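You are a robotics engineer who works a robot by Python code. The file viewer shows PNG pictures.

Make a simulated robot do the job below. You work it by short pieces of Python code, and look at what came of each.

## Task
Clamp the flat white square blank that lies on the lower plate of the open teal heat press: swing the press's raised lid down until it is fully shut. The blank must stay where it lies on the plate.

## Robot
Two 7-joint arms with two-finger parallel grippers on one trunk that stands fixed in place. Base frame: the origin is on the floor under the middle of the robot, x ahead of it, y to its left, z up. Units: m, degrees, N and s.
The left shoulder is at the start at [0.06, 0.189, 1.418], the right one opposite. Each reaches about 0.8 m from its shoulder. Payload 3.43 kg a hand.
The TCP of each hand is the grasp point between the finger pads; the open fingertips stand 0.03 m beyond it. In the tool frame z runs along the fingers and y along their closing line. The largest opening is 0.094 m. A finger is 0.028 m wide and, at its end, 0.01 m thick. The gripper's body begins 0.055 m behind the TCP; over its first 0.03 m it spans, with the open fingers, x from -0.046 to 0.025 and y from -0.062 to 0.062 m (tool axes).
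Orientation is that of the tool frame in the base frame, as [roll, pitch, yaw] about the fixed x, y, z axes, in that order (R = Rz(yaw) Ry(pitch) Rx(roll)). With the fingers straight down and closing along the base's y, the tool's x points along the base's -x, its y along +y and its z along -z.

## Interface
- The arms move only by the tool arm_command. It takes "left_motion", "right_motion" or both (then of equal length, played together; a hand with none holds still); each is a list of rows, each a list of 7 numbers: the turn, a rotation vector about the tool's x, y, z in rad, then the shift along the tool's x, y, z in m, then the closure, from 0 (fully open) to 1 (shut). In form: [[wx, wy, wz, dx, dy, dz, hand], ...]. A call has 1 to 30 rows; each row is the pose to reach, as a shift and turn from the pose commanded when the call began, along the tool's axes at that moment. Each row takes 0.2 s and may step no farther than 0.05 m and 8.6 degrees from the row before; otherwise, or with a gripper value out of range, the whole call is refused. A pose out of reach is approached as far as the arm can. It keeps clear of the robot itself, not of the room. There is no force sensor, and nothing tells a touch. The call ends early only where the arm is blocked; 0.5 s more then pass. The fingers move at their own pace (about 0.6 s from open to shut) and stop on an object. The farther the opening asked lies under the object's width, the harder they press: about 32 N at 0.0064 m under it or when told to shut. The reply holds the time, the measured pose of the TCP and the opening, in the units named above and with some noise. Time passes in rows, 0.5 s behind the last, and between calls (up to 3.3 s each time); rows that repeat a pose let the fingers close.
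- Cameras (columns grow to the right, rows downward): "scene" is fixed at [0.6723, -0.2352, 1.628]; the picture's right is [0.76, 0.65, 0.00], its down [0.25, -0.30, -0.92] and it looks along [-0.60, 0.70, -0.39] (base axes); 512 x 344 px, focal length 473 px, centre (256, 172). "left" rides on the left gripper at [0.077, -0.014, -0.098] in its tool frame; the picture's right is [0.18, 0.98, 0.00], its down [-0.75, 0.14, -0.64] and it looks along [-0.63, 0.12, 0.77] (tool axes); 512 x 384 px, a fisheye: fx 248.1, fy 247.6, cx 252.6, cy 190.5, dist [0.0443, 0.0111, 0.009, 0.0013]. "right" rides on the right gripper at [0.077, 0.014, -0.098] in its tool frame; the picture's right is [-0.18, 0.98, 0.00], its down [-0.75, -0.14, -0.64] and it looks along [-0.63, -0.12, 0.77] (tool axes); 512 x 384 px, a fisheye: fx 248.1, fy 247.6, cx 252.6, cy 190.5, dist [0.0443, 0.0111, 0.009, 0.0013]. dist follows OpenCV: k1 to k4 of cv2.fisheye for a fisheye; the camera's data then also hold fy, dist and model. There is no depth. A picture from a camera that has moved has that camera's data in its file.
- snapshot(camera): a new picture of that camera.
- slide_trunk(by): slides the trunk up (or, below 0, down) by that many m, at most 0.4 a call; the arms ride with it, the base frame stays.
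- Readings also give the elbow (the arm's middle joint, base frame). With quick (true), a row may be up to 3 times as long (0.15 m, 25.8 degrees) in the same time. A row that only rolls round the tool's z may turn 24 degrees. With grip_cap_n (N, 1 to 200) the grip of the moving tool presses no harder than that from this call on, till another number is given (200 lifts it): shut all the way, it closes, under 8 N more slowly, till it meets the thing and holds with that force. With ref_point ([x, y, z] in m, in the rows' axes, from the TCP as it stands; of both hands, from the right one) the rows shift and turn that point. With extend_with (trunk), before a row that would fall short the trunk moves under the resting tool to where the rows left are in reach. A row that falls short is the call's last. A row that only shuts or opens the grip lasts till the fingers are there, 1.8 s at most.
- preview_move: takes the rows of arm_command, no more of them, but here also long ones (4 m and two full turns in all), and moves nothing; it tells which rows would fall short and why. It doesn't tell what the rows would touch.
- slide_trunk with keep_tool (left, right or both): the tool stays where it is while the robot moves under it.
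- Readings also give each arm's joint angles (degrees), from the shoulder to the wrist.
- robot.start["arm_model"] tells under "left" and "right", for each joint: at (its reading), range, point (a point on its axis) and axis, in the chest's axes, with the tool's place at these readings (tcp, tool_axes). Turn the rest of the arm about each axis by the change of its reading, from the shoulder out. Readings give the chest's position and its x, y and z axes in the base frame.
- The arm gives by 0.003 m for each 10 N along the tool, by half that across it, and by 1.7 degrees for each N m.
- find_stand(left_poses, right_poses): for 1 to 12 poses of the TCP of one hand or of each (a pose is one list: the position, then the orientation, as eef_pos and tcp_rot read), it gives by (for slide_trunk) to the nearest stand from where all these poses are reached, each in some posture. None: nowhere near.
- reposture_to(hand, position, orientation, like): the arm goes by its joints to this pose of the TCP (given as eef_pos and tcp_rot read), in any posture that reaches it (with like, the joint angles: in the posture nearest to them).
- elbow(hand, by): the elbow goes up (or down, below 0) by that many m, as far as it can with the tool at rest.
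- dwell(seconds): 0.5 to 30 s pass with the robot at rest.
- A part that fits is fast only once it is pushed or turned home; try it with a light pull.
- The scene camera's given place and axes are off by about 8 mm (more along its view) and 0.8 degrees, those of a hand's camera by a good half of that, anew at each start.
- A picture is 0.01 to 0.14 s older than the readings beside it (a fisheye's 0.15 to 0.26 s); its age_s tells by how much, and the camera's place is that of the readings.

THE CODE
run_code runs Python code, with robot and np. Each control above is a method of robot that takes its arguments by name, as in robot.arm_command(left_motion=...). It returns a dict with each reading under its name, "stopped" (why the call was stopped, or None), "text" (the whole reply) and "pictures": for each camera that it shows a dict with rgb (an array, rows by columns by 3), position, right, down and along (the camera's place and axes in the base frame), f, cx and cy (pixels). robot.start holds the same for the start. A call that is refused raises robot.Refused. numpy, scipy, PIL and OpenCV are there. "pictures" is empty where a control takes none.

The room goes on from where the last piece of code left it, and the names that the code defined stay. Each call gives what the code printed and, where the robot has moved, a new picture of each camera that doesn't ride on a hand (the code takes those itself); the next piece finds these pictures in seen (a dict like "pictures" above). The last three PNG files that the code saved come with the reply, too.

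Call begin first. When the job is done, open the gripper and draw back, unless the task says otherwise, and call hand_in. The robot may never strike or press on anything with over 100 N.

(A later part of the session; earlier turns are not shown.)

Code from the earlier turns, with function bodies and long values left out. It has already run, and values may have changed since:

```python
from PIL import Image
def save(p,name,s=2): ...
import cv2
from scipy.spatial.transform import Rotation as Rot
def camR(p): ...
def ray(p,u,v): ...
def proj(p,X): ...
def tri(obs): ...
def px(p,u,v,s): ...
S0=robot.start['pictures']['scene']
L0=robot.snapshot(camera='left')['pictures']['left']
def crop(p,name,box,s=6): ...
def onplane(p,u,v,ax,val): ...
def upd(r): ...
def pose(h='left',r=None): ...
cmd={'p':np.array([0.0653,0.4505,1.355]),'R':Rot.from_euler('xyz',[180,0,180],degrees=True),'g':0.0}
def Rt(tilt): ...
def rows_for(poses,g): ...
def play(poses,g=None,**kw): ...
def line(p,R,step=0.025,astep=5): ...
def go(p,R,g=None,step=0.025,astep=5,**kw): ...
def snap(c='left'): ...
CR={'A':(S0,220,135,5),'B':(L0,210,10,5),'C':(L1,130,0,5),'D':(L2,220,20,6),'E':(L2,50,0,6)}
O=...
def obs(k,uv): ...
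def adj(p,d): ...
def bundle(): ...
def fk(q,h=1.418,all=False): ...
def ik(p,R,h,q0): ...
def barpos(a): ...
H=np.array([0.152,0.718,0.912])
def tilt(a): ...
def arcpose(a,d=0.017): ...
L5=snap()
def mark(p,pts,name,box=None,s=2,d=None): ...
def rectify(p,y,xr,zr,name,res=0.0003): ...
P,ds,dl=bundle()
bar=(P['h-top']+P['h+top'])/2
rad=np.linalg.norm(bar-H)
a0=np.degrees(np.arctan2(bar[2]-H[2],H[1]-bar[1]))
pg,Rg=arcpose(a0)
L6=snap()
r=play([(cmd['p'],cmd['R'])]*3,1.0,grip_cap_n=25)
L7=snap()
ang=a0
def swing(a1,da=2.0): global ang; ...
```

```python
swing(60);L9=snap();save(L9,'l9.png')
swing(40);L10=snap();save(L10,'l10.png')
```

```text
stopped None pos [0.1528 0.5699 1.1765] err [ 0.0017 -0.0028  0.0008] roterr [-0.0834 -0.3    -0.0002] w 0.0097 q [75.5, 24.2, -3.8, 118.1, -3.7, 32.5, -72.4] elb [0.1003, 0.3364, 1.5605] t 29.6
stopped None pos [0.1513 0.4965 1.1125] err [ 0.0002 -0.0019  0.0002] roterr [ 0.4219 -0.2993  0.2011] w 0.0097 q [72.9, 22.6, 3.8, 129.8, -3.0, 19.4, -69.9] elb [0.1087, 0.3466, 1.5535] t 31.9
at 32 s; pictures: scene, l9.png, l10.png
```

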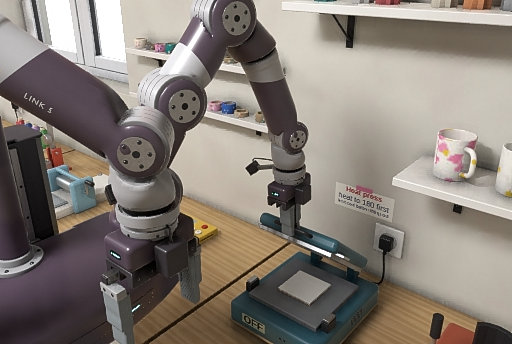

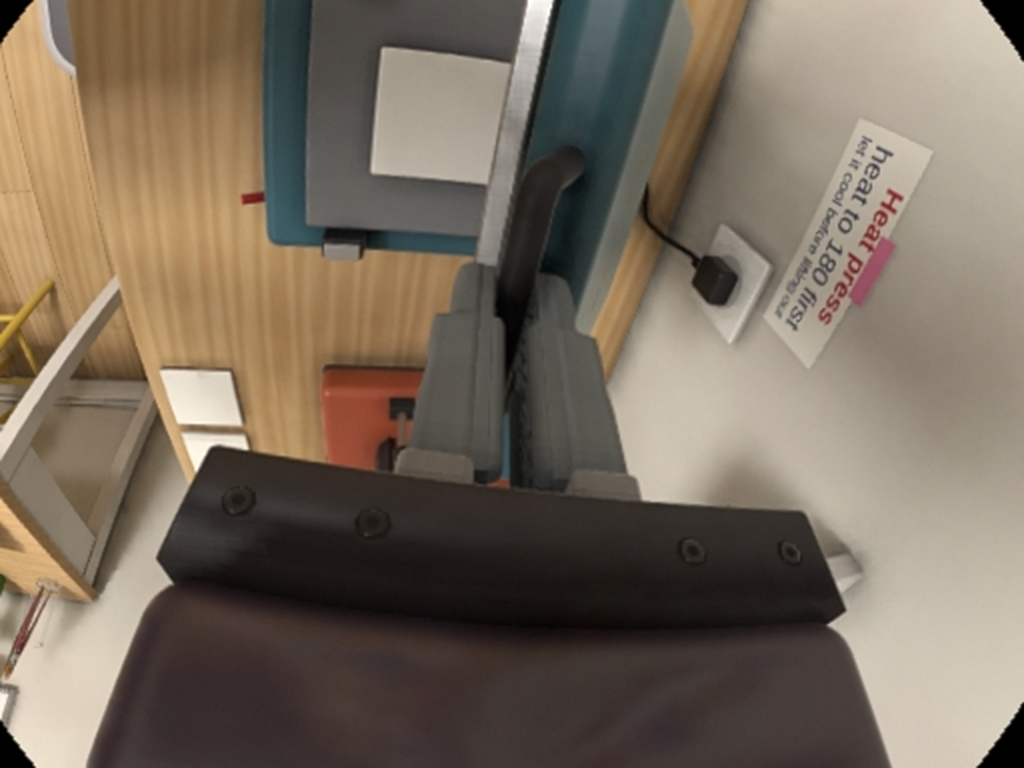

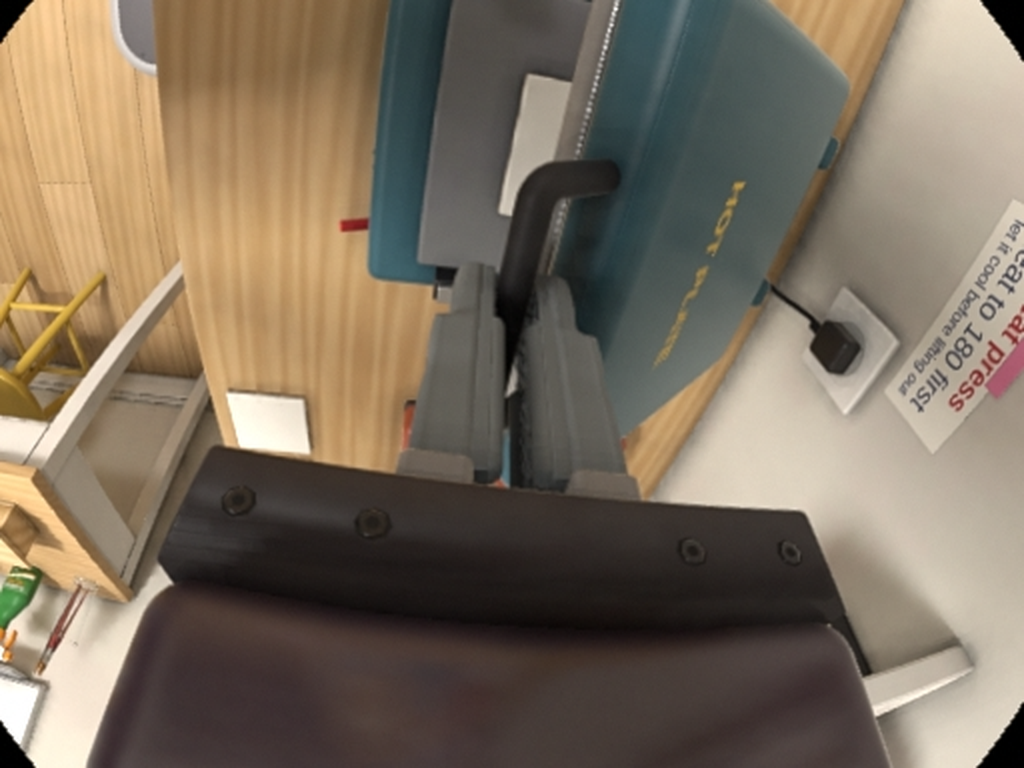

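```python
print(robot.preview_move(left_motion=rows_for([arcpose(a) for a in np.linspace(38,0,20)],1.0))['text'])
swing(22,1.5);L11=snap();save(L11,'l11.png')
```

```text
every row is in reach
stopped None pos [0.1498 0.4538 1.0361] err [-0.0013  0.0002  0.0003] roterr [ 0.6013 -0.2974  0.5016] w 0.0096 q [70.8, 30.5, 12.0, 131.8, 1.0, 4.9, -71.5] elb [0.1323, 0.3878, 1.5096] t 34.6
at 35 s; pictures: scene, l11.png
```

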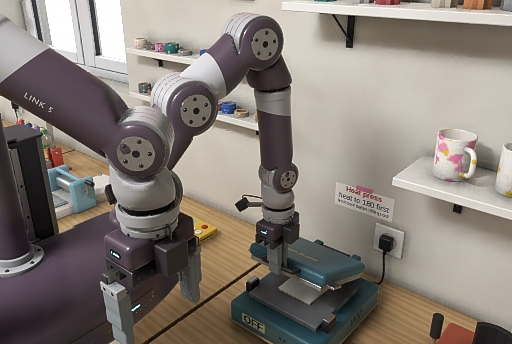

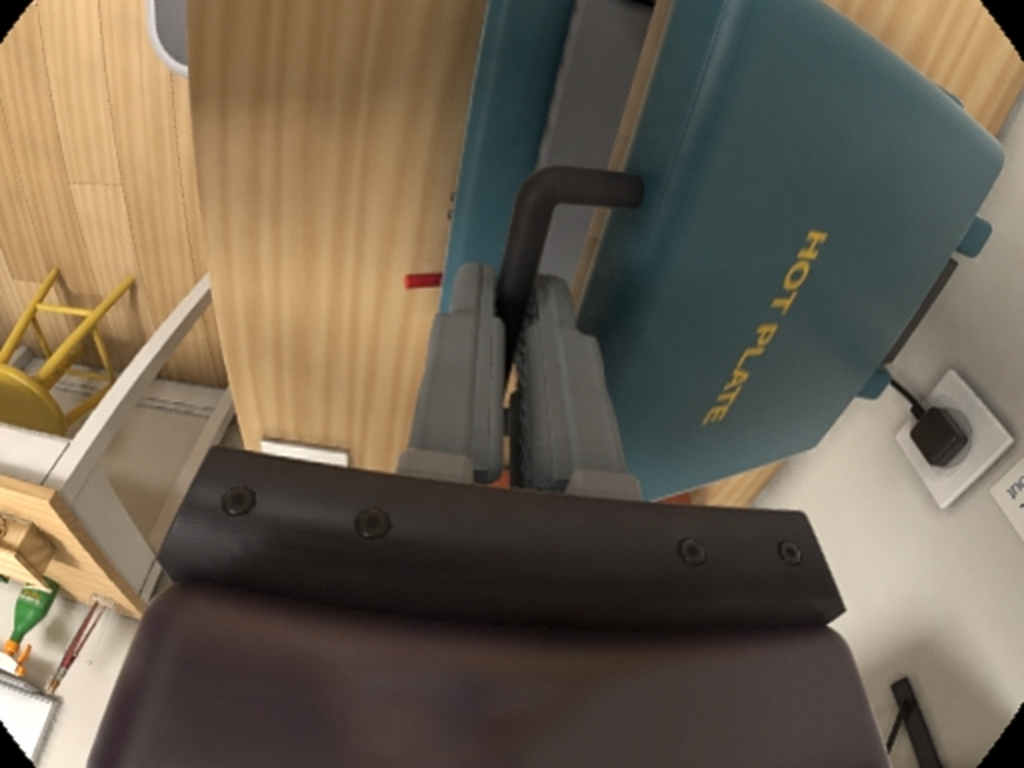

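```python
swing(12,1.0)
swing(5,0.7);L12=snap();save(L12,'l12.png')
crop(snap('scene'),'c1.png',(220,210,420,344),6)
```

```text
stopped None pos [0.1508 0.4386 0.9902] err [-0.0003 -0.0005  0.0019] roterr [ 0.6008 -0.2984  0.3016] w 0.0096 q [69.9, 39.0, 14.7, 130.9, -0.9, -5.3, -68.7] elb [0.1444, 0.4226, 1.4681] t 37.0
stopped None pos [0.1516 0.4348 0.9521] err [ 0.0005  0.0009 -0.0018] roterr [ 0.6014 -0.3979  0.4021] w 0.0096 q [69.7, 45.3, 17.8, 127.2, -0.8, -11.0, -68.5] elb [0.1517, 0.4414, 1.4287] t 39.4
at 39 s; pictures: scene, l12.png, c1.png
```

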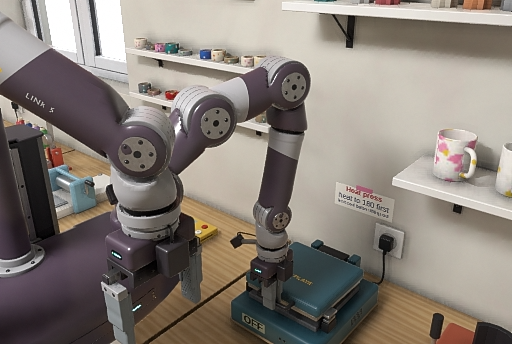

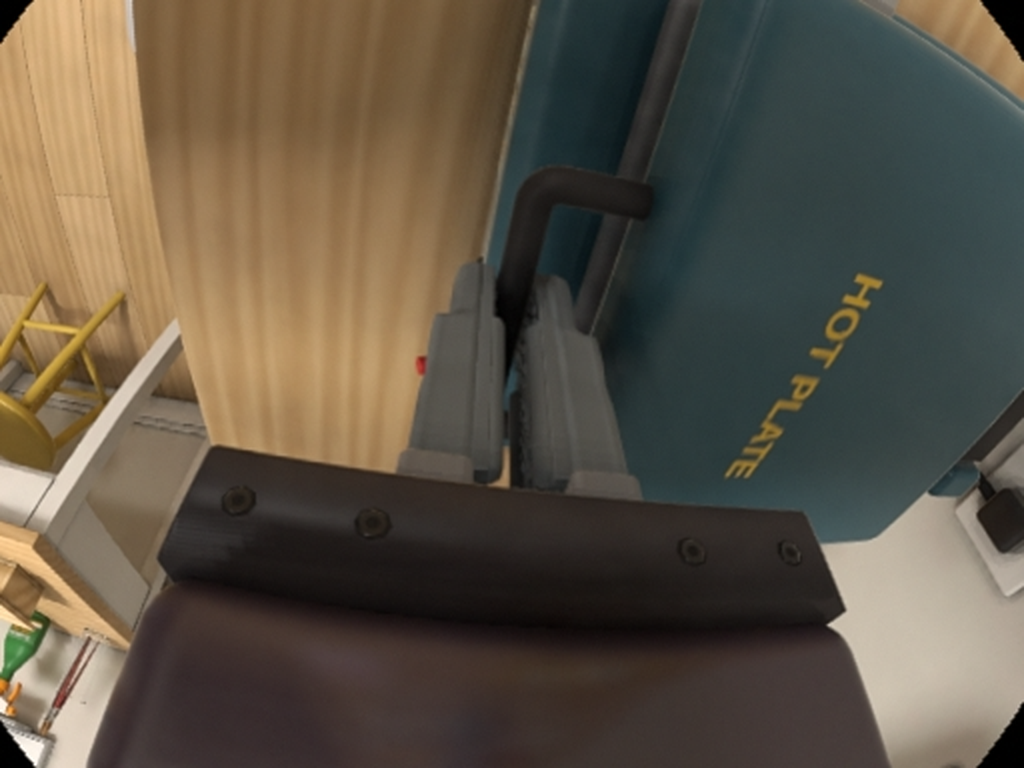

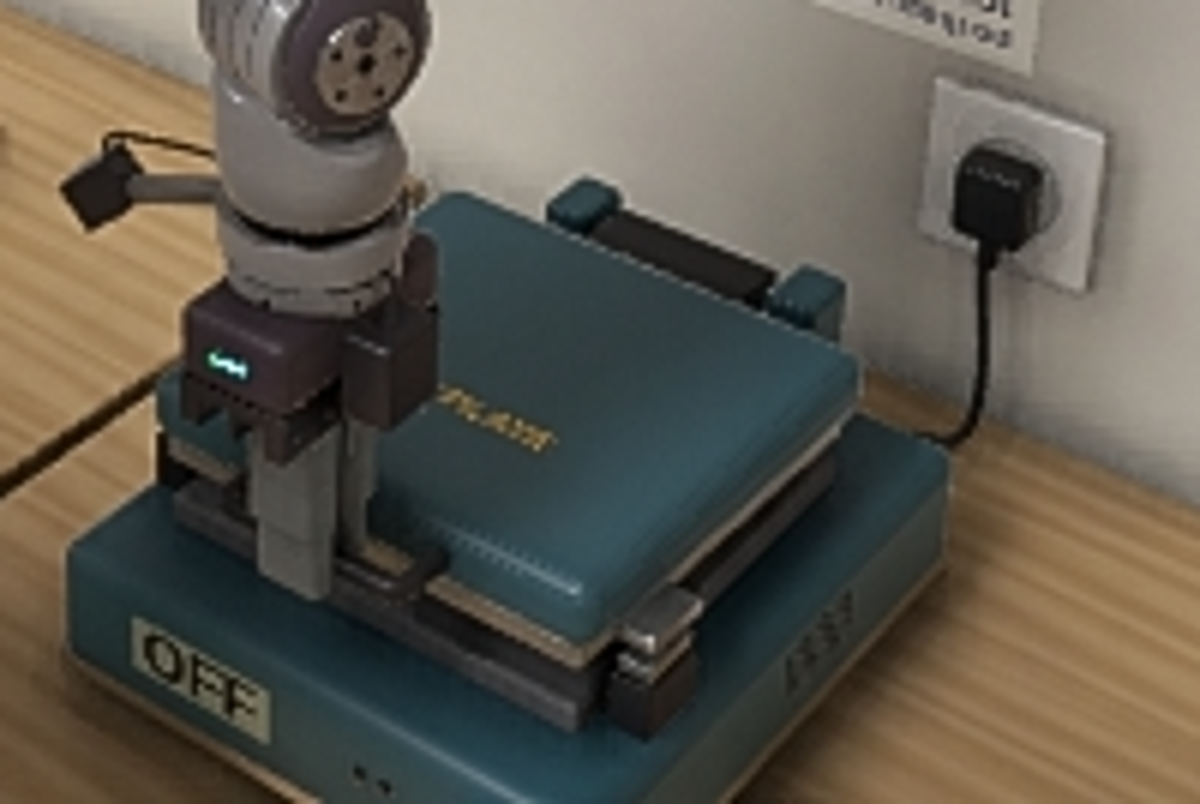

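```python
ims=[];hs=[]
for a in (3,2,1,0):
    swing(a,0.4)
    s=snap('scene');ims.append(np.array(Image.fromarray(s['rgb']).crop((260,280,360,340)).resize((700,420),Image.BICUBIC)))
    l=snap();hs.append(np.array(Image.fromarray(l['rgb']).crop((200,40,380,180)).resize((720,560),Image.BICUBIC)))
Image.fromarray(np.vstack([np.hstack(ims[:2]),np.hstack(ims[2:])])).save('c1.png')
Image.fromarray(np.vstack([np.hstack(hs[:2]),np.hstack(hs[2:])])).save('c2.png')
```

```text
stopped None pos [0.1508 0.4354 0.9428] err [-0.0003  0.0022 -0.0011] roterr [0.5    0.0017 0.4   ] w 0.0096 q [69.2, 47.6, 17.4, 126.4, 0.9, -12.1, -69.7] elb [0.1581, 0.4484, 1.4202] t 40.7
stopped None pos [0.1518 0.4335 0.9414] err [0.0007 0.0005 0.0024] roterr [0.6    0.0021 0.4   ] w 0.0096 q [69.2, 47.9, 17.4, 126.0, 1.0, -12.2, -69.7] elb [0.1566, 0.4473, 1.4208] t 41.7
stopped None pos [0.1506 0.4352 0.9406] err [-0.0005  0.0023  0.0066] roterr [ 0.9009 -0.1961  0.5016] w 0.0101 q [69.3, 48.2, 17.6, 125.8, 0.7, -12.5, -69.6] elb [0.1599, 0.4478, 1.4208] t 42.5
stopped None pos [0.1509 0.4341 0.9359] err [-0.0002  0.0013  0.0069] roterr [ 0.8009 -0.1965  0.5014] w 0.0101 q [69.4, 49.1, 17.8, 125.1, 0.6, -12.9, -69.5] elb [0.1573, 0.4517, 1.4134] t 43.4
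at 43 s; pictures: scene, c1.png, c2.png
```

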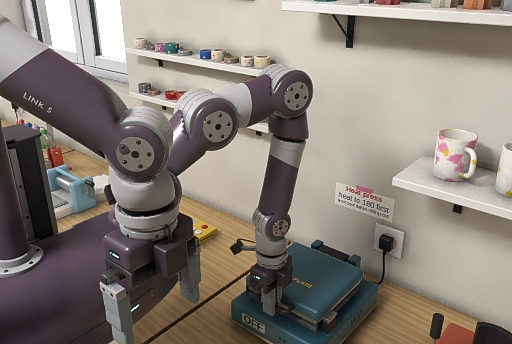

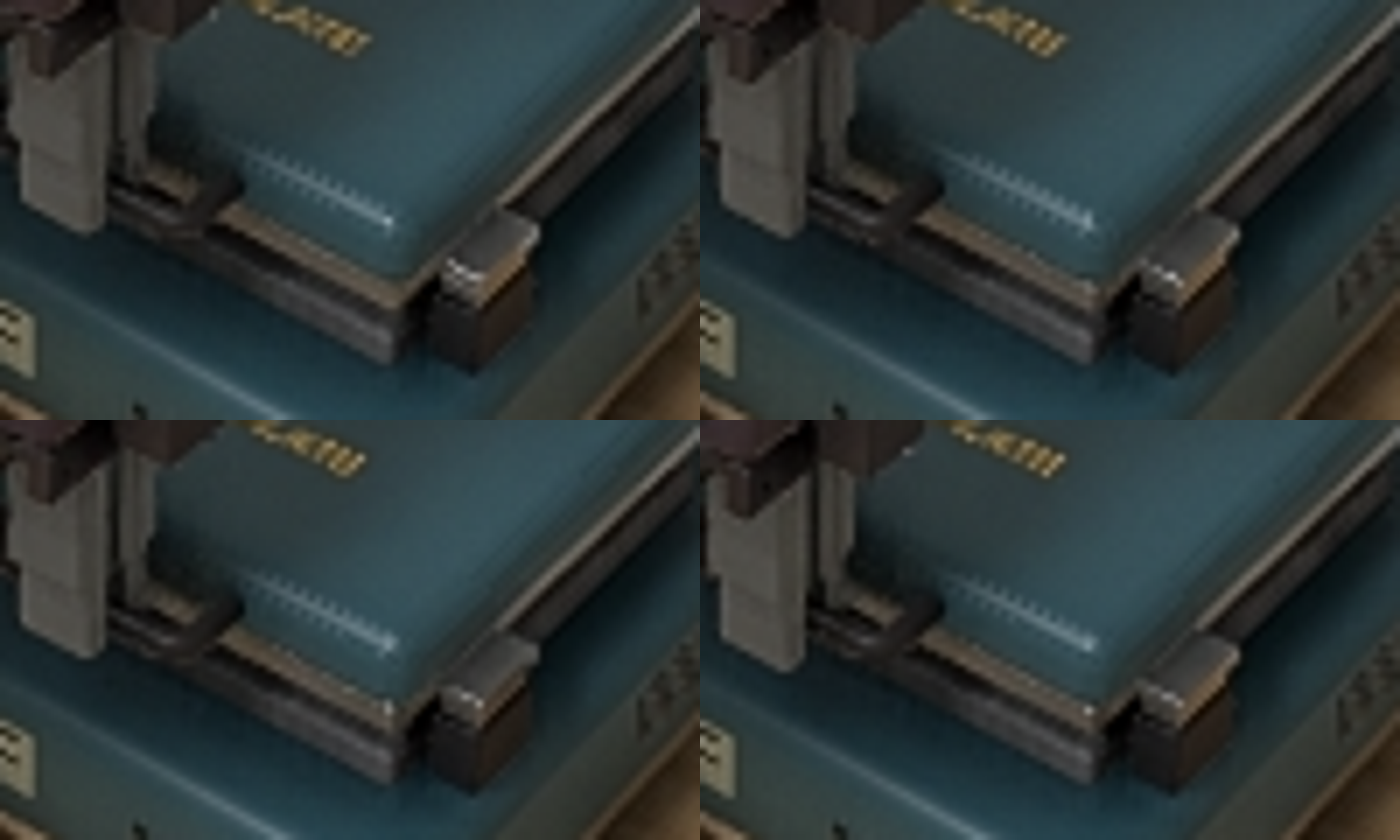

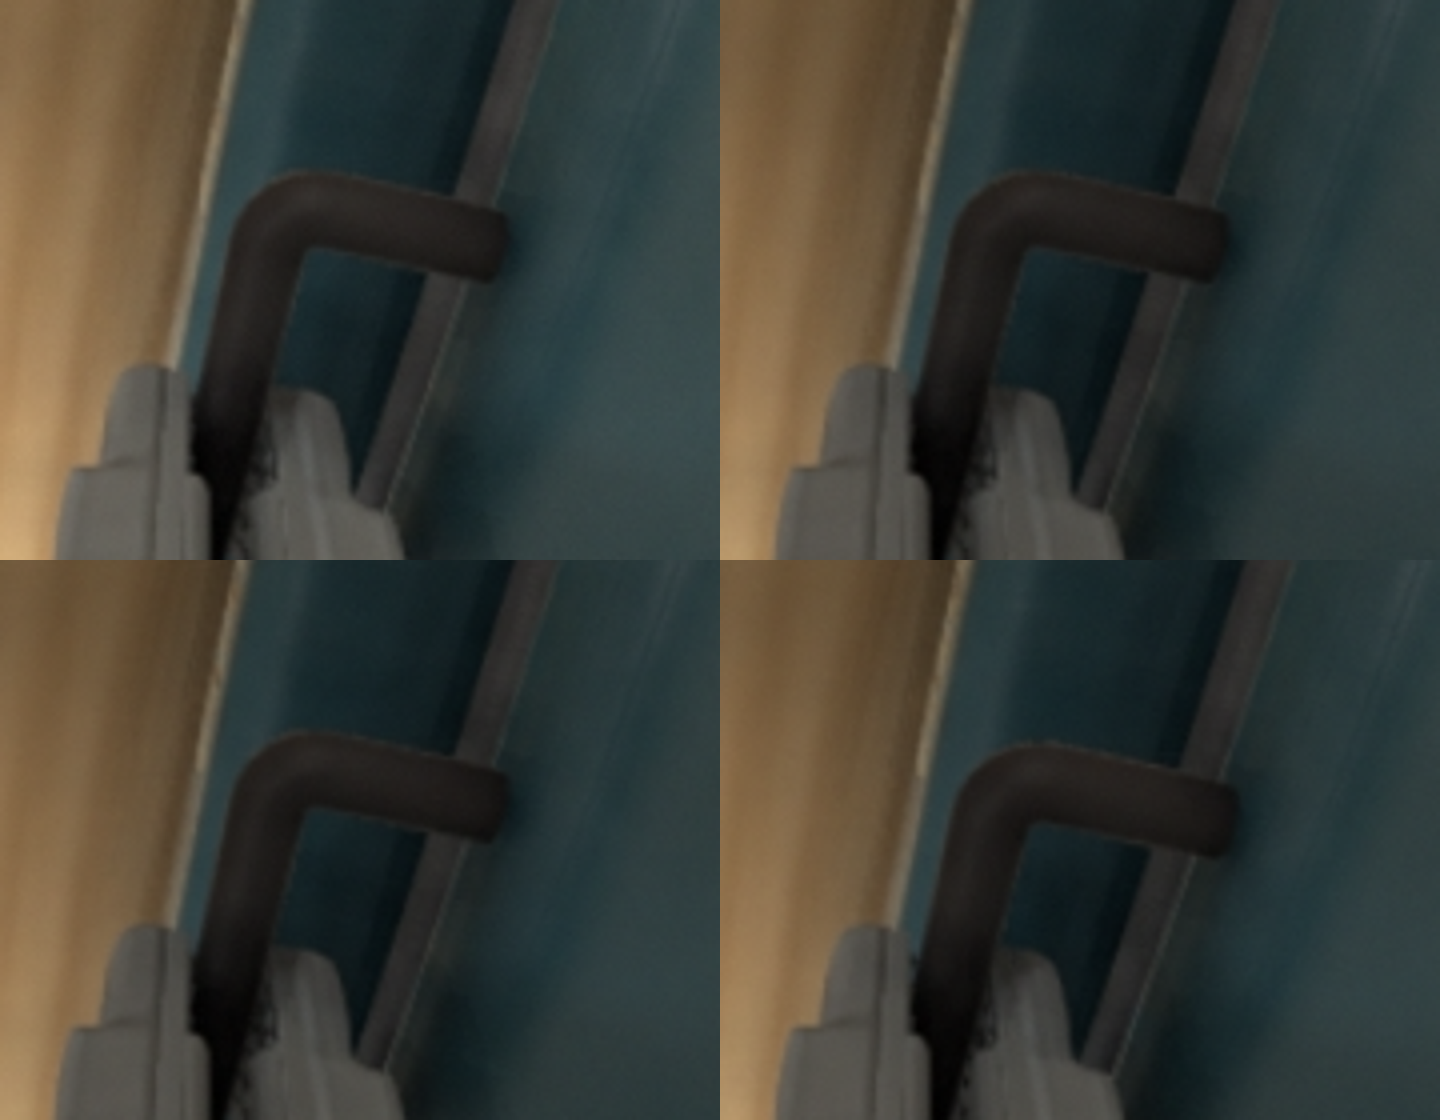

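```python
go(cmd['p']+[0,0.0005,0.005],cmd['R'],step=0.003)
play([(cmd['p'],cmd['R'])]*3,0.80)
La=snap()
go(cmd['p']+[0,0,0.07],cmd['R'],step=0.008)
Lb=snap();save(La,'la.png');save(Lb,'lb.png')
crop(snap('scene'),'c1.png',(220,210,420,344),6)
```

```text
stopped None pos [0.1509 0.4342 0.9361] err [-0.0002  0.0009  0.0021] roterr [ 0.6003 -0.0979  0.4005] w 0.0101 q [69.4, 48.9, 17.9, 125.3, 0.3, -12.9, -69.4] elb [0.1567, 0.4495, 1.4119] t 43.9
stopped None pos [0.1506 0.432  0.9341] err [-0.0005 -0.0013  0.0001] roterr [-0.0002 -0.1    -0.2   ] w 0.0188 q [69.5, 49.3, 17.8, 124.9, -0.6, -12.0, -69.1] elb [0.1601, 0.4503, 1.4115] t 45.7
stopped None pos [0.1513 0.4319 1.003 ] err [ 0.0002 -0.0014 -0.001 ] roterr [-0.0002 -0.1    -0.2   ] w 0.0188 q [69.5, 36.1, 14.1, 132.8, -2.2, -3.0, -67.4] elb [0.1413, 0.4101, 1.4818] t 48.0
at 48 s; pictures: scene, la.png, lb.png, c1.png
```

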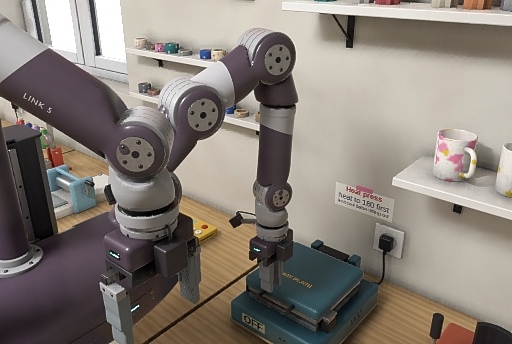

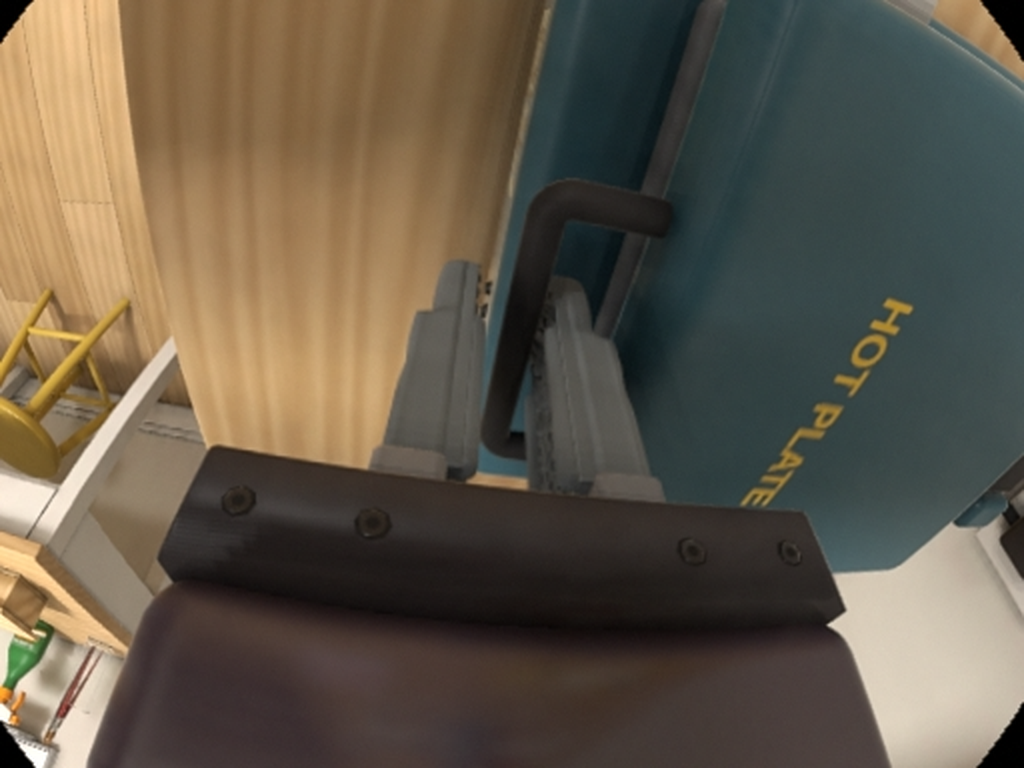

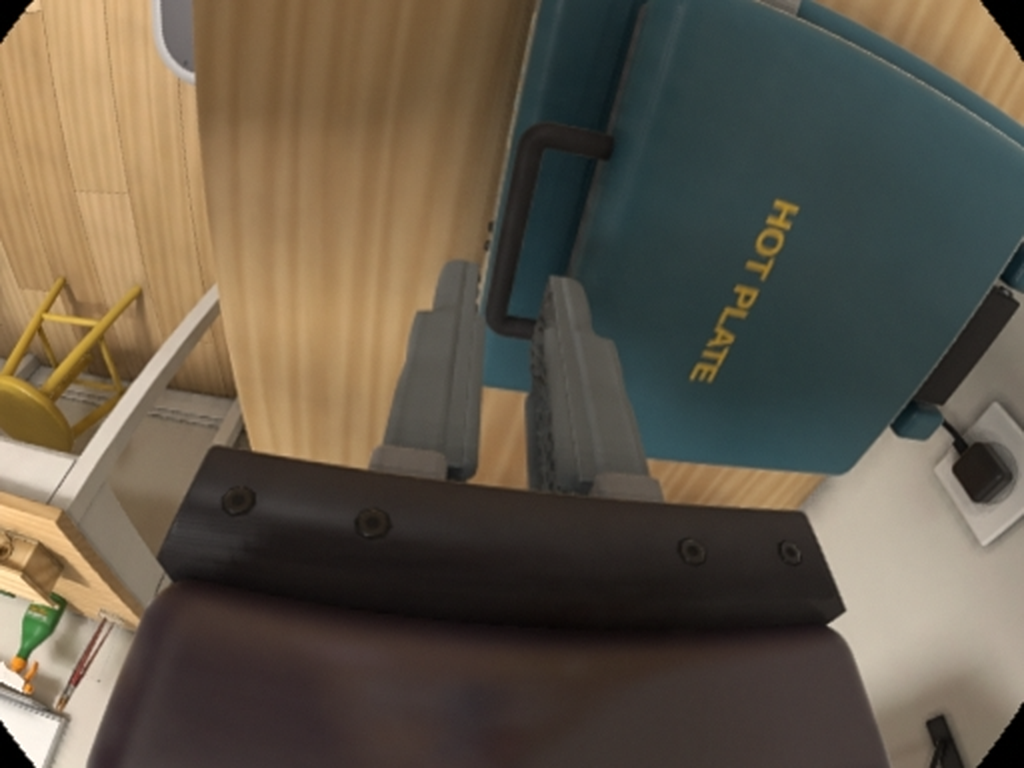

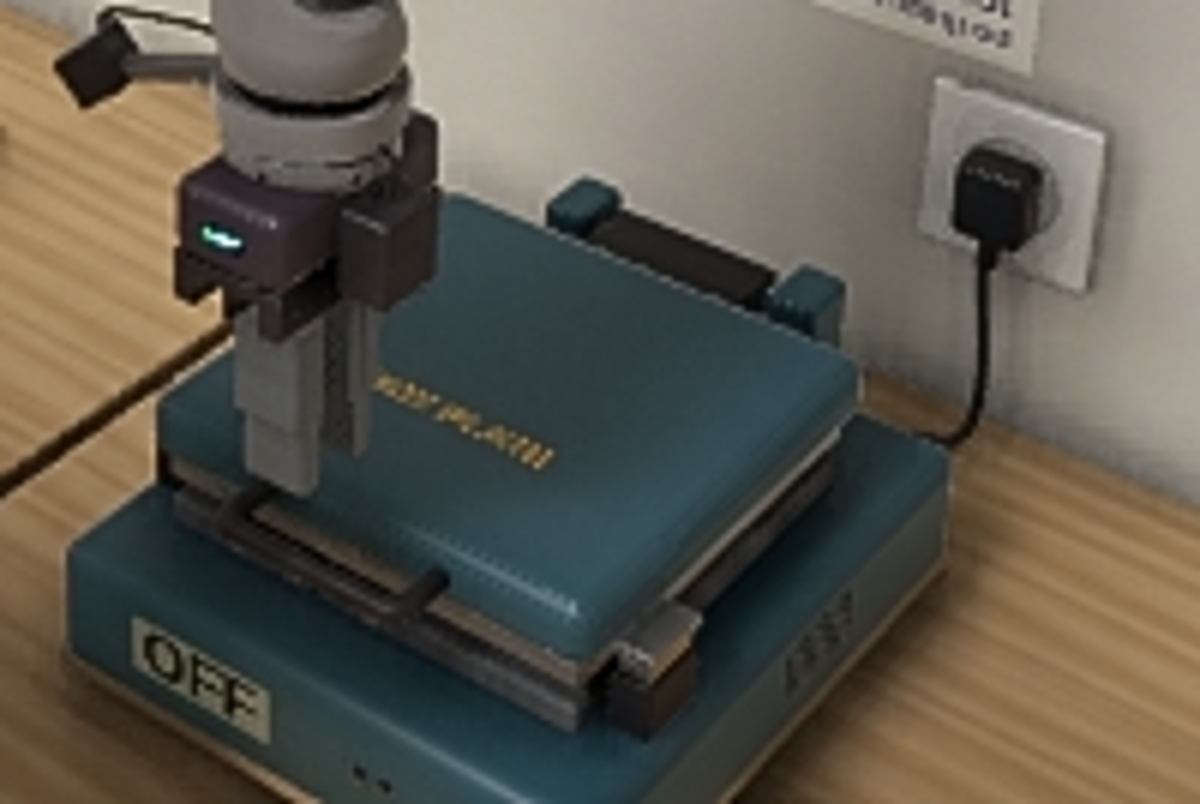

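```python
robot.dwell(seconds=2)
s=snap('scene');now=np.array(Image.fromarray(s['rgb']).crop((260,280,360,340)).resize((700,420),Image.BICUBIC))
Image.fromarray(np.vstack([np.hstack([ims[0],ims[1]]),np.hstack([ims[3],now])])).save('c1.png')
def shift(a,b,box):
    f=lambda i:cv2.cvtColor(i[box[1]:box[3],box[0]:box[2]],cv2.COLOR_RGB2GRAY).astype('f4')
    W=np.eye(2,3,dtype='f4');cv2.findTransformECC(f(a),f(b),W,cv2.MOTION_TRANSLATION);return W[:,2]/7
for i in range(4):print(i,'lid',shift(ims[i],now,(250,120,430,290)),'base',shift(ims[i],now,(600,200,700,420)))
Sa=adj(S0,ds);La0=adj(L0,dl)
print('seam',tri([px(Sa,872,724,3),px(La0,820,60,2)]))
for uv in ((527,772),(655,705),(435,730),(215,890),(700,960),(1135,912)):print(uv,onplane(*px(Sa,*uv,3),2,0.81))
```

```text
0 lid [-0.1535  0.049 ] base [-0.0004 -0.0009]
1 lid [-0.0223 -0.0824] base [-0.0188  0.0152]
2 lid [ 0.0024 -0.1818] base [0.0097 0.0225]
3 lid [-0.0953 -0.3356] base [-0.0112  0.0124]
seam (array([-0.089 ,  0.8461,  0.7955]), [0.0017, 0.0017])
(527, 772) [-0.2953  0.5247  0.81  ]
(655, 705) [-0.2854  0.7032  0.81  ]
(435, 730) [-0.4328  0.5145  0.81  ]
(215, 890) [-0.3701  0.218   0.81  ]
(700, 960) [0.0313 0.4313 0.81  ]
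(1135, 912) [0.2861 0.7229 0.81  ]
at 50 s; pictures: scene, c1.png
```

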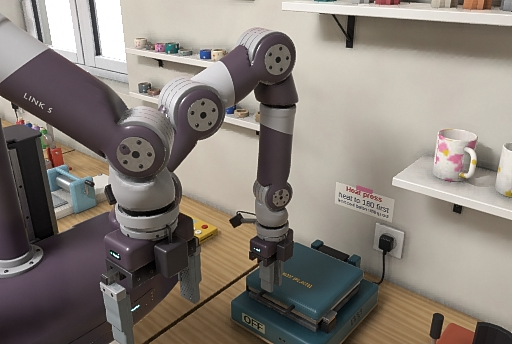

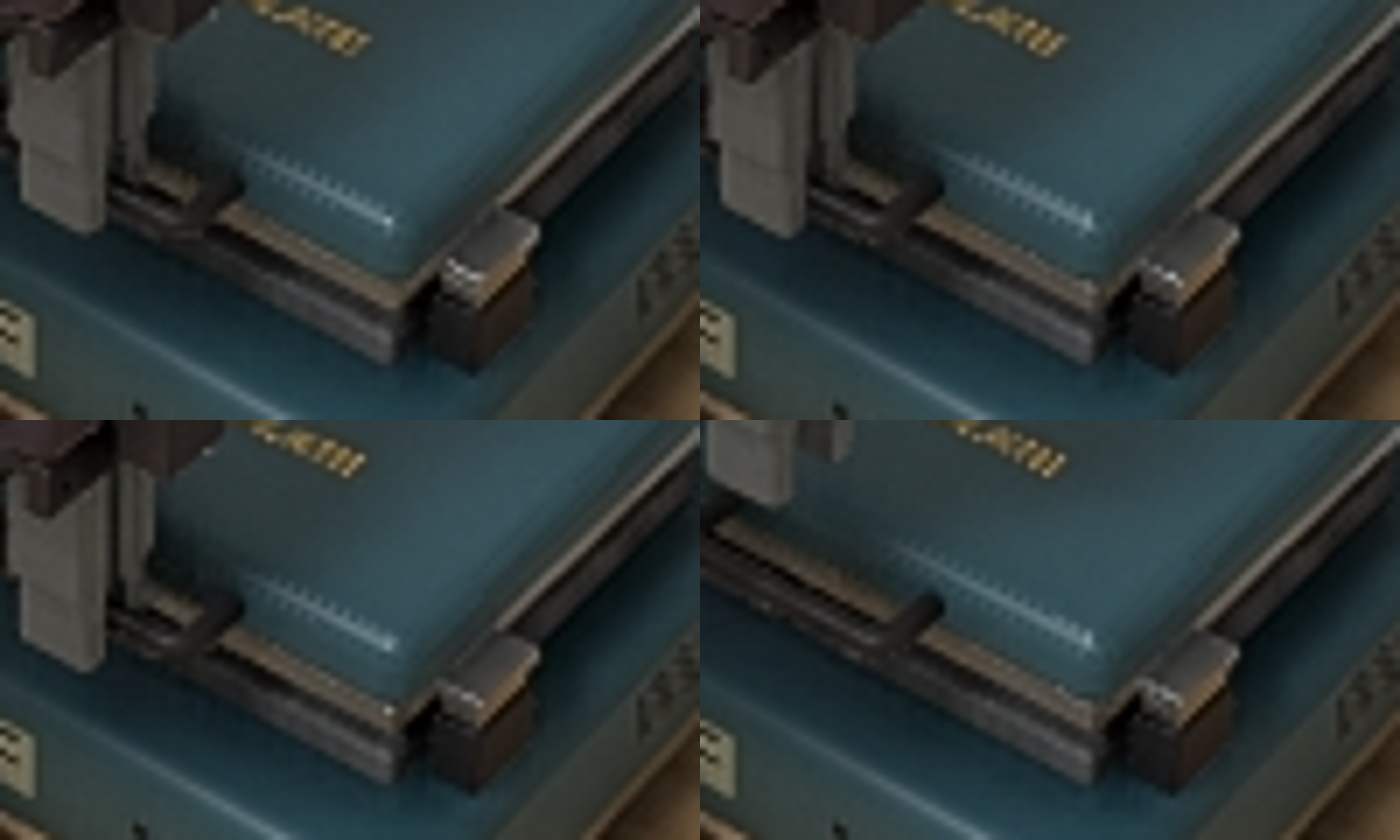

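```python
def Rp(pitch): return Rot.from_euler('y',-pitch,degrees=True)*Rt(0)
print(Rp(45).apply([0,0,1]),Rp(45).apply([0.077,-0.014,-0.098]))
go([0.15,0.48,1.08],Rt(0),g=0.0,step=0.02)
path=[(np.array([-0.05,0.55,1.08]),Rp(0)),(np.array([-0.05,0.55,1.08]),Rp(45)),(np.array([-0.05,0.55,0.89]),Rp(45))]
print(robot.preview_move(left_motion=rows_for(path,0.0))['text'])
```

```text
[ 0.7071  0.     -0.7071] [-0.1237 -0.014   0.0148]
stopped None pos [0.1503 0.4794 1.0795] err [ 0.0003 -0.0006 -0.0005] roterr [-0.   0.  -0.3] w 0.094 q [72.8, 28.1, 4.8, 130.0, 0.0, 17.2, -73.0] elb [0.1147, 0.3692, 1.5352] t 51.5
left hand would fall short: row 2, 3 (row 2: joint 6 at its end (1 is at the shoulder); short by 0.0 m and 12.0 degrees; another posture of the arm reaches the last pose; with extend_with the robot looks for a place from which the rows are in reach)
at 52 s; pictures: scene
```

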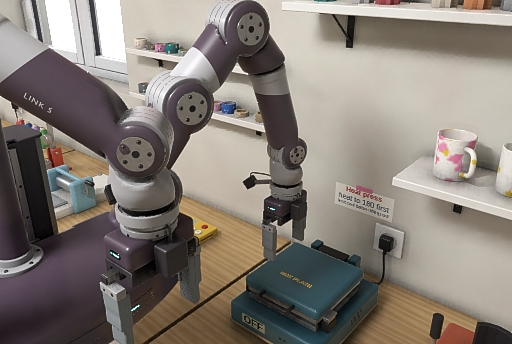

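```python
for pt,z in ((40,0.885),(35,0.88),(30,0.875)):
    path=[(np.array([-0.05,0.55,1.08]),Rp(0)),(np.array([-0.05,0.55,1.0]),Rp(20)),(np.array([-0.05,0.55,z]),Rp(pt))]
    print(pt,robot.preview_move(left_motion=rows_for(path,0.0))['text'],path[-1][0]+Rp(pt).apply([0.077,-0.014,-0.098]))
```

```text
40 every row is in reach [-0.172   0.536   0.9106]
35 every row is in reach [-0.1693  0.536   0.9161]
30 every row is in reach [-0.1657  0.536   0.9214]
at 52 s; pictures: scene
```

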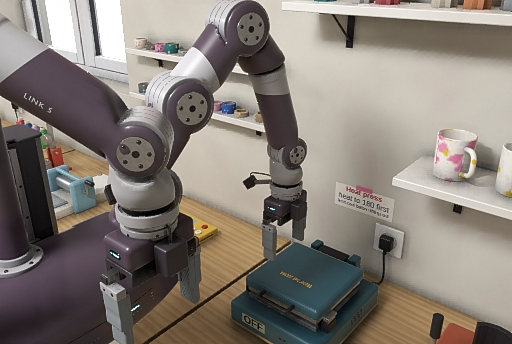

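```python
go([-0.05,0.56,1.08],Rp(0),step=0.025)
go([-0.05,0.56,1.0],Rp(20),step=0.02,astep=3)
r=go([-0.05,0.56,0.93],Rp(33),step=0.015,astep=3)
M1=snap();save(M1,'m1.png')
```

```text
stopped None pos [-0.0489  0.5612  1.0787] err [ 0.0011  0.0012 -0.0013] roterr [-0.   0.  -0.3] w 0.094 q [106.3, 37.4, 1.8, 111.9, -0.1, 28.9, -106.4] elb [-0.0032, 0.4055, 1.5047] t 54.3
stopped None pos [-0.0498  0.5599  0.9987] err [ 0.0002 -0.0001 -0.0013] roterr [-0.1879  0.0003 -0.2684] w 0.094 q [115.8, 51.9, 6.0, 100.2, 31.9, 35.3, -144.6] elb [-0.0601, 0.4393, 1.432] t 56.1
stopped None pos [-0.0495  0.558   0.9278] err [ 0.0005 -0.002  -0.0022] roterr [-0.3355 -0.0991 -0.5181] w 0.094 q [120.8, 67.6, 7.4, 85.9, 40.5, 45.6, -156.7] elb [-0.0975, 0.4557, 1.3487] t 57.6
at 58 s; pictures: scene, m1.png
```

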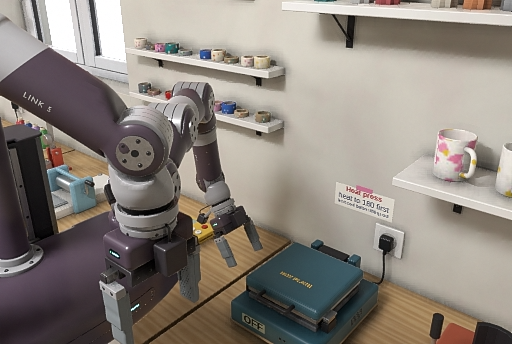

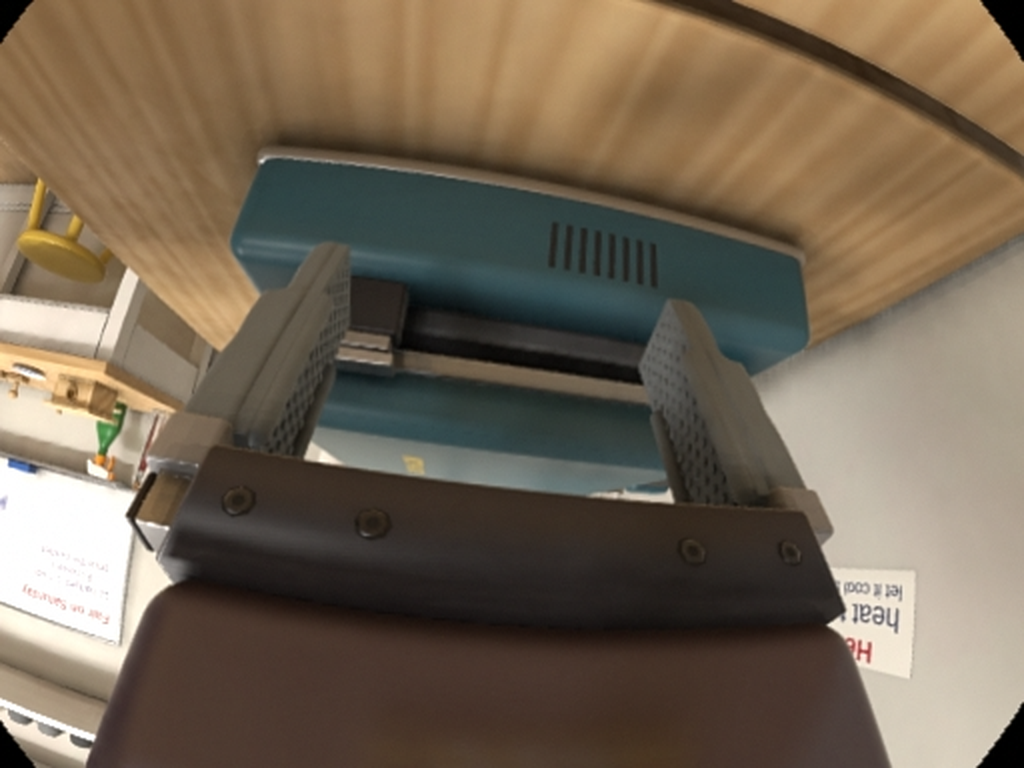

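```python
r=go([-0.05,0.55,0.868],Rp(40),step=0.01,astep=2)
M2=snap();save(M2,'m2.png')
def flipcrop(p,box,name,s=8,gam=0.6):
    a=(255*(p['rgb']/255.)**gam).astype('u1');im=Image.fromarray(a).crop(box);im.resize((im.width*s,im.height*s),Image.BICUBIC).rotate(189,Image.BICUBIC).save(name)
flipcrop(M2,(160,140,340,240),'c1.png')
```

```text
stopped None pos [-0.0502  0.5501  0.8678] err [-0.0002  0.0001 -0.0002] roterr [-0.2297  0.1006 -0.4926] w 0.094 q [123.8, 81.3, 7.0, 73.4, 42.1, 52.0, -160.6] elb [-0.1166, 0.45, 1.2712] t 59.4
at 59 s; pictures: scene, m2.png, c1.png
```

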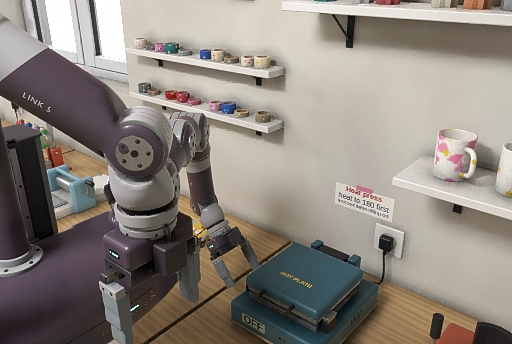

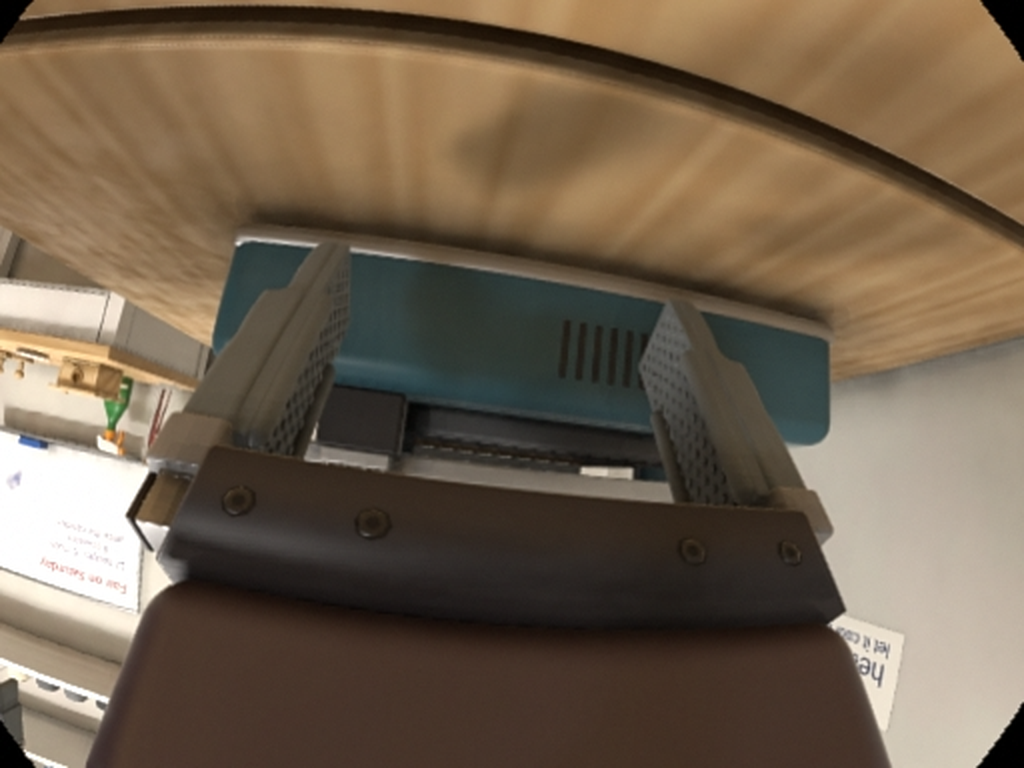

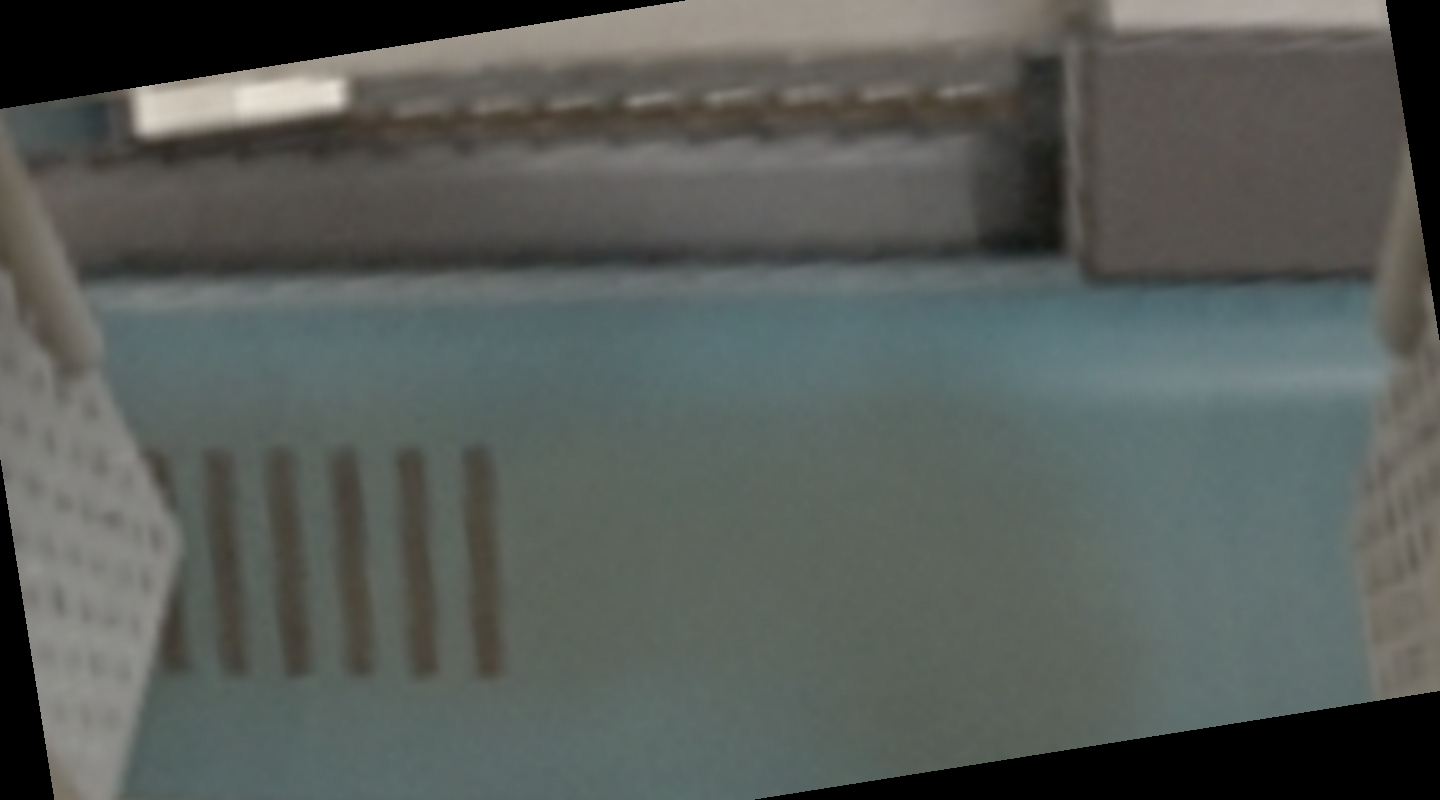

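```python
def rect_x(p,x,yr,zr,res=0.0002,gam=0.6,pts=()):
    q=adj(p,dl);ys=np.arange(yr[1],yr[0],-res);zs=np.arange(zr[1],zr[0],-res)
    Y,Z=np.meshgrid(ys,zs);W=np.stack([np.full_like(Y,x),Y,Z],-1);c=(W-q['position'])@camR(q)
    r=np.hypot(c[...,0],c[...,1]);t=np.arctan2(r,c[...,2]);k=p['dist'];td=t*(1+k[0]*t**2+k[1]*t**4+k[2]*t**6+k[3]*t**8)
    u=p['cx']+p['f']*td*c[...,0]/r;v=p['cy']+p['fy']*td*c[...,1]/r
    a=cv2.remap((255*(p['rgb']/255.)**gam).astype('u1'),u.astype('f4'),v.astype('f4'),cv2.INTER_CUBIC)
    for X in pts: cv2.circle(a,(int((yr[1]-X[1])/res),int((zr[1]-X[2])/res)),4,(0,255,0),-1)
    return a
A=rect_x(M2,0.102,(0.45,0.70),(0.85,0.93),pts=[P['b--'],P['b-+']])
go([-0.05,0.535,0.888],Rp(40),step=0.01)
M3=snap()
B=rect_x(M3,0.051,(0.45,0.70),(0.85,0.93))
Image.fromarray(np.vstack([A,B])).save('c1.png')
```

```text
stopped None pos [-0.0499  0.5338  0.8876] err [ 0.0001 -0.0012 -0.0004] roterr [-0.1532  0.1001 -0.2284] w 0.094 q [124.9, 75.5, 9.3, 79.8, 42.9, 49.9, -163.5] elb [-0.1212, 0.447, 1.297] t 60.4
at 60 s; pictures: scene, c1.png
```

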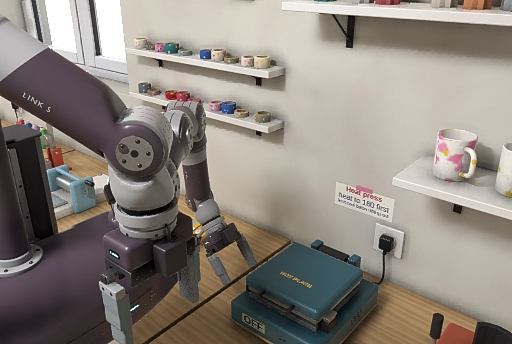

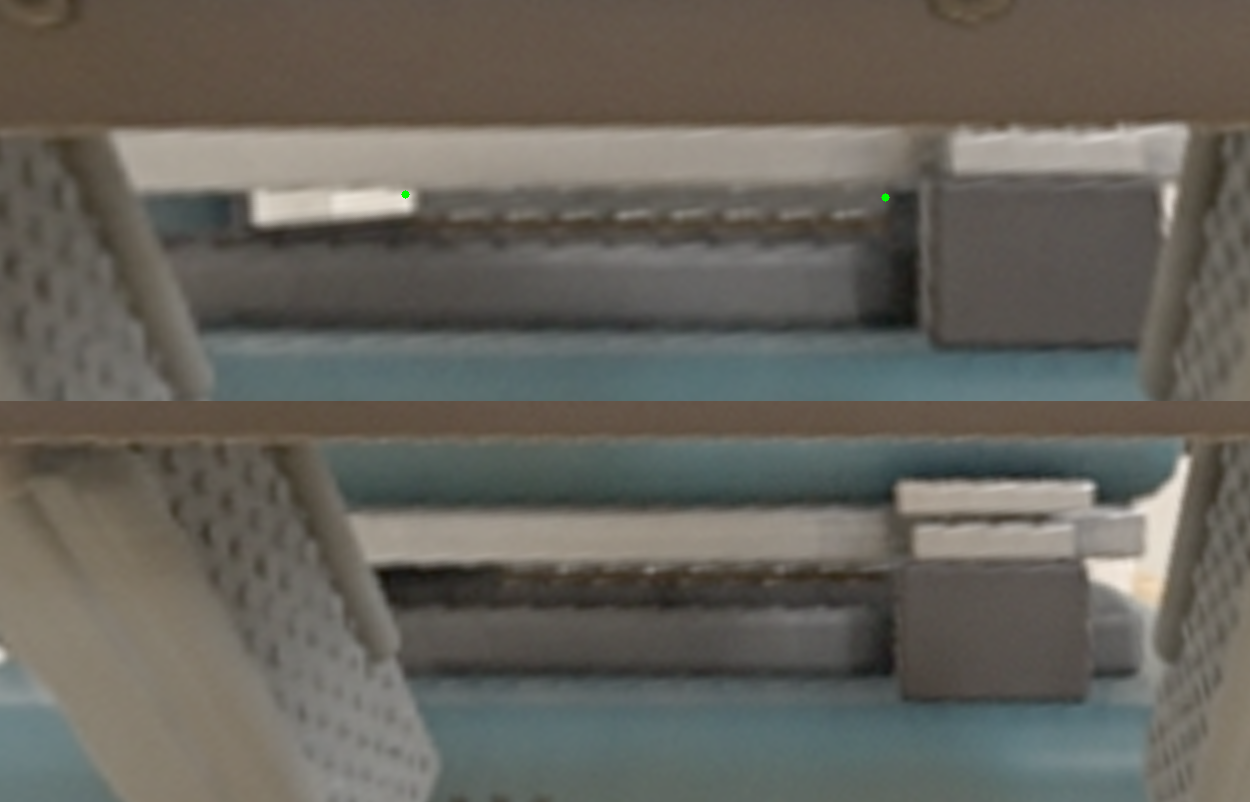

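```python
go([-0.05,0.55,0.94],Rp(33),step=0.015,astep=3)
go([-0.05,0.56,1.0],Rp(20),step=0.02,astep=3)
go([-0.05,0.56,1.10],Rp(0),step=0.02,astep=3)
go([0.065,0.50,1.20],Rp(0),step=0.025)
robot.dwell(seconds=4)
s=snap('scene');fin=np.array(Image.fromarray(s['rgb']).crop((260,280,360,340)).resize((700,420),Image.BICUBIC))
print('lid shift px',shift(now,fin,(250,120,430,290)))
crop(s,'c1.png',(220,210,420,344),6);save(snap(),'lf.png')
```

```text
stopped None pos [-0.0496  0.5498  0.94  ] err [ 0.0004 -0.0002  0.    ] roterr [-0.0001 -0.1    -0.1   ] w 0.094 q [121.5, 63.9, 9.8, 88.3, 41.1, 44.8, -158.0] elb [-0.1006, 0.4506, 1.3587] t 61.6
stopped None pos [-0.0482  0.5572  1.0004] err [ 0.0018 -0.0028  0.0004] roterr [ 0.1875 -0.2003 -0.1313] w 0.094 q [115.9, 50.2, 9.3, 98.7, 32.8, 35.3, -145.3] elb [-0.0619, 0.4352, 1.4298] t 63.0
stopped None pos [-0.0489  0.5595  1.0988] err [ 0.0011 -0.0005 -0.0012] roterr [-0.0995  0.2003 -0.2998] w 0.094 q [106.3, 33.0, 5.0, 109.8, -0.2, 32.2, -106.4] elb [0.0027, 0.394, 1.5143] t 65.0
stopped None pos [0.0665 0.5    1.2005] err [0.0015 0.     0.0005] roterr [-0.1997  0.2003 -0.1997] w 0.094 q [88.9, 11.1, 2.0, 124.0, -0.1, 42.9, -89.1] elb [0.0635, 0.2892, 1.5808] t 67.5
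lid shift px [ 0.001  -0.0024]
at 72 s; pictures: scene, c1.png, lf.png
```

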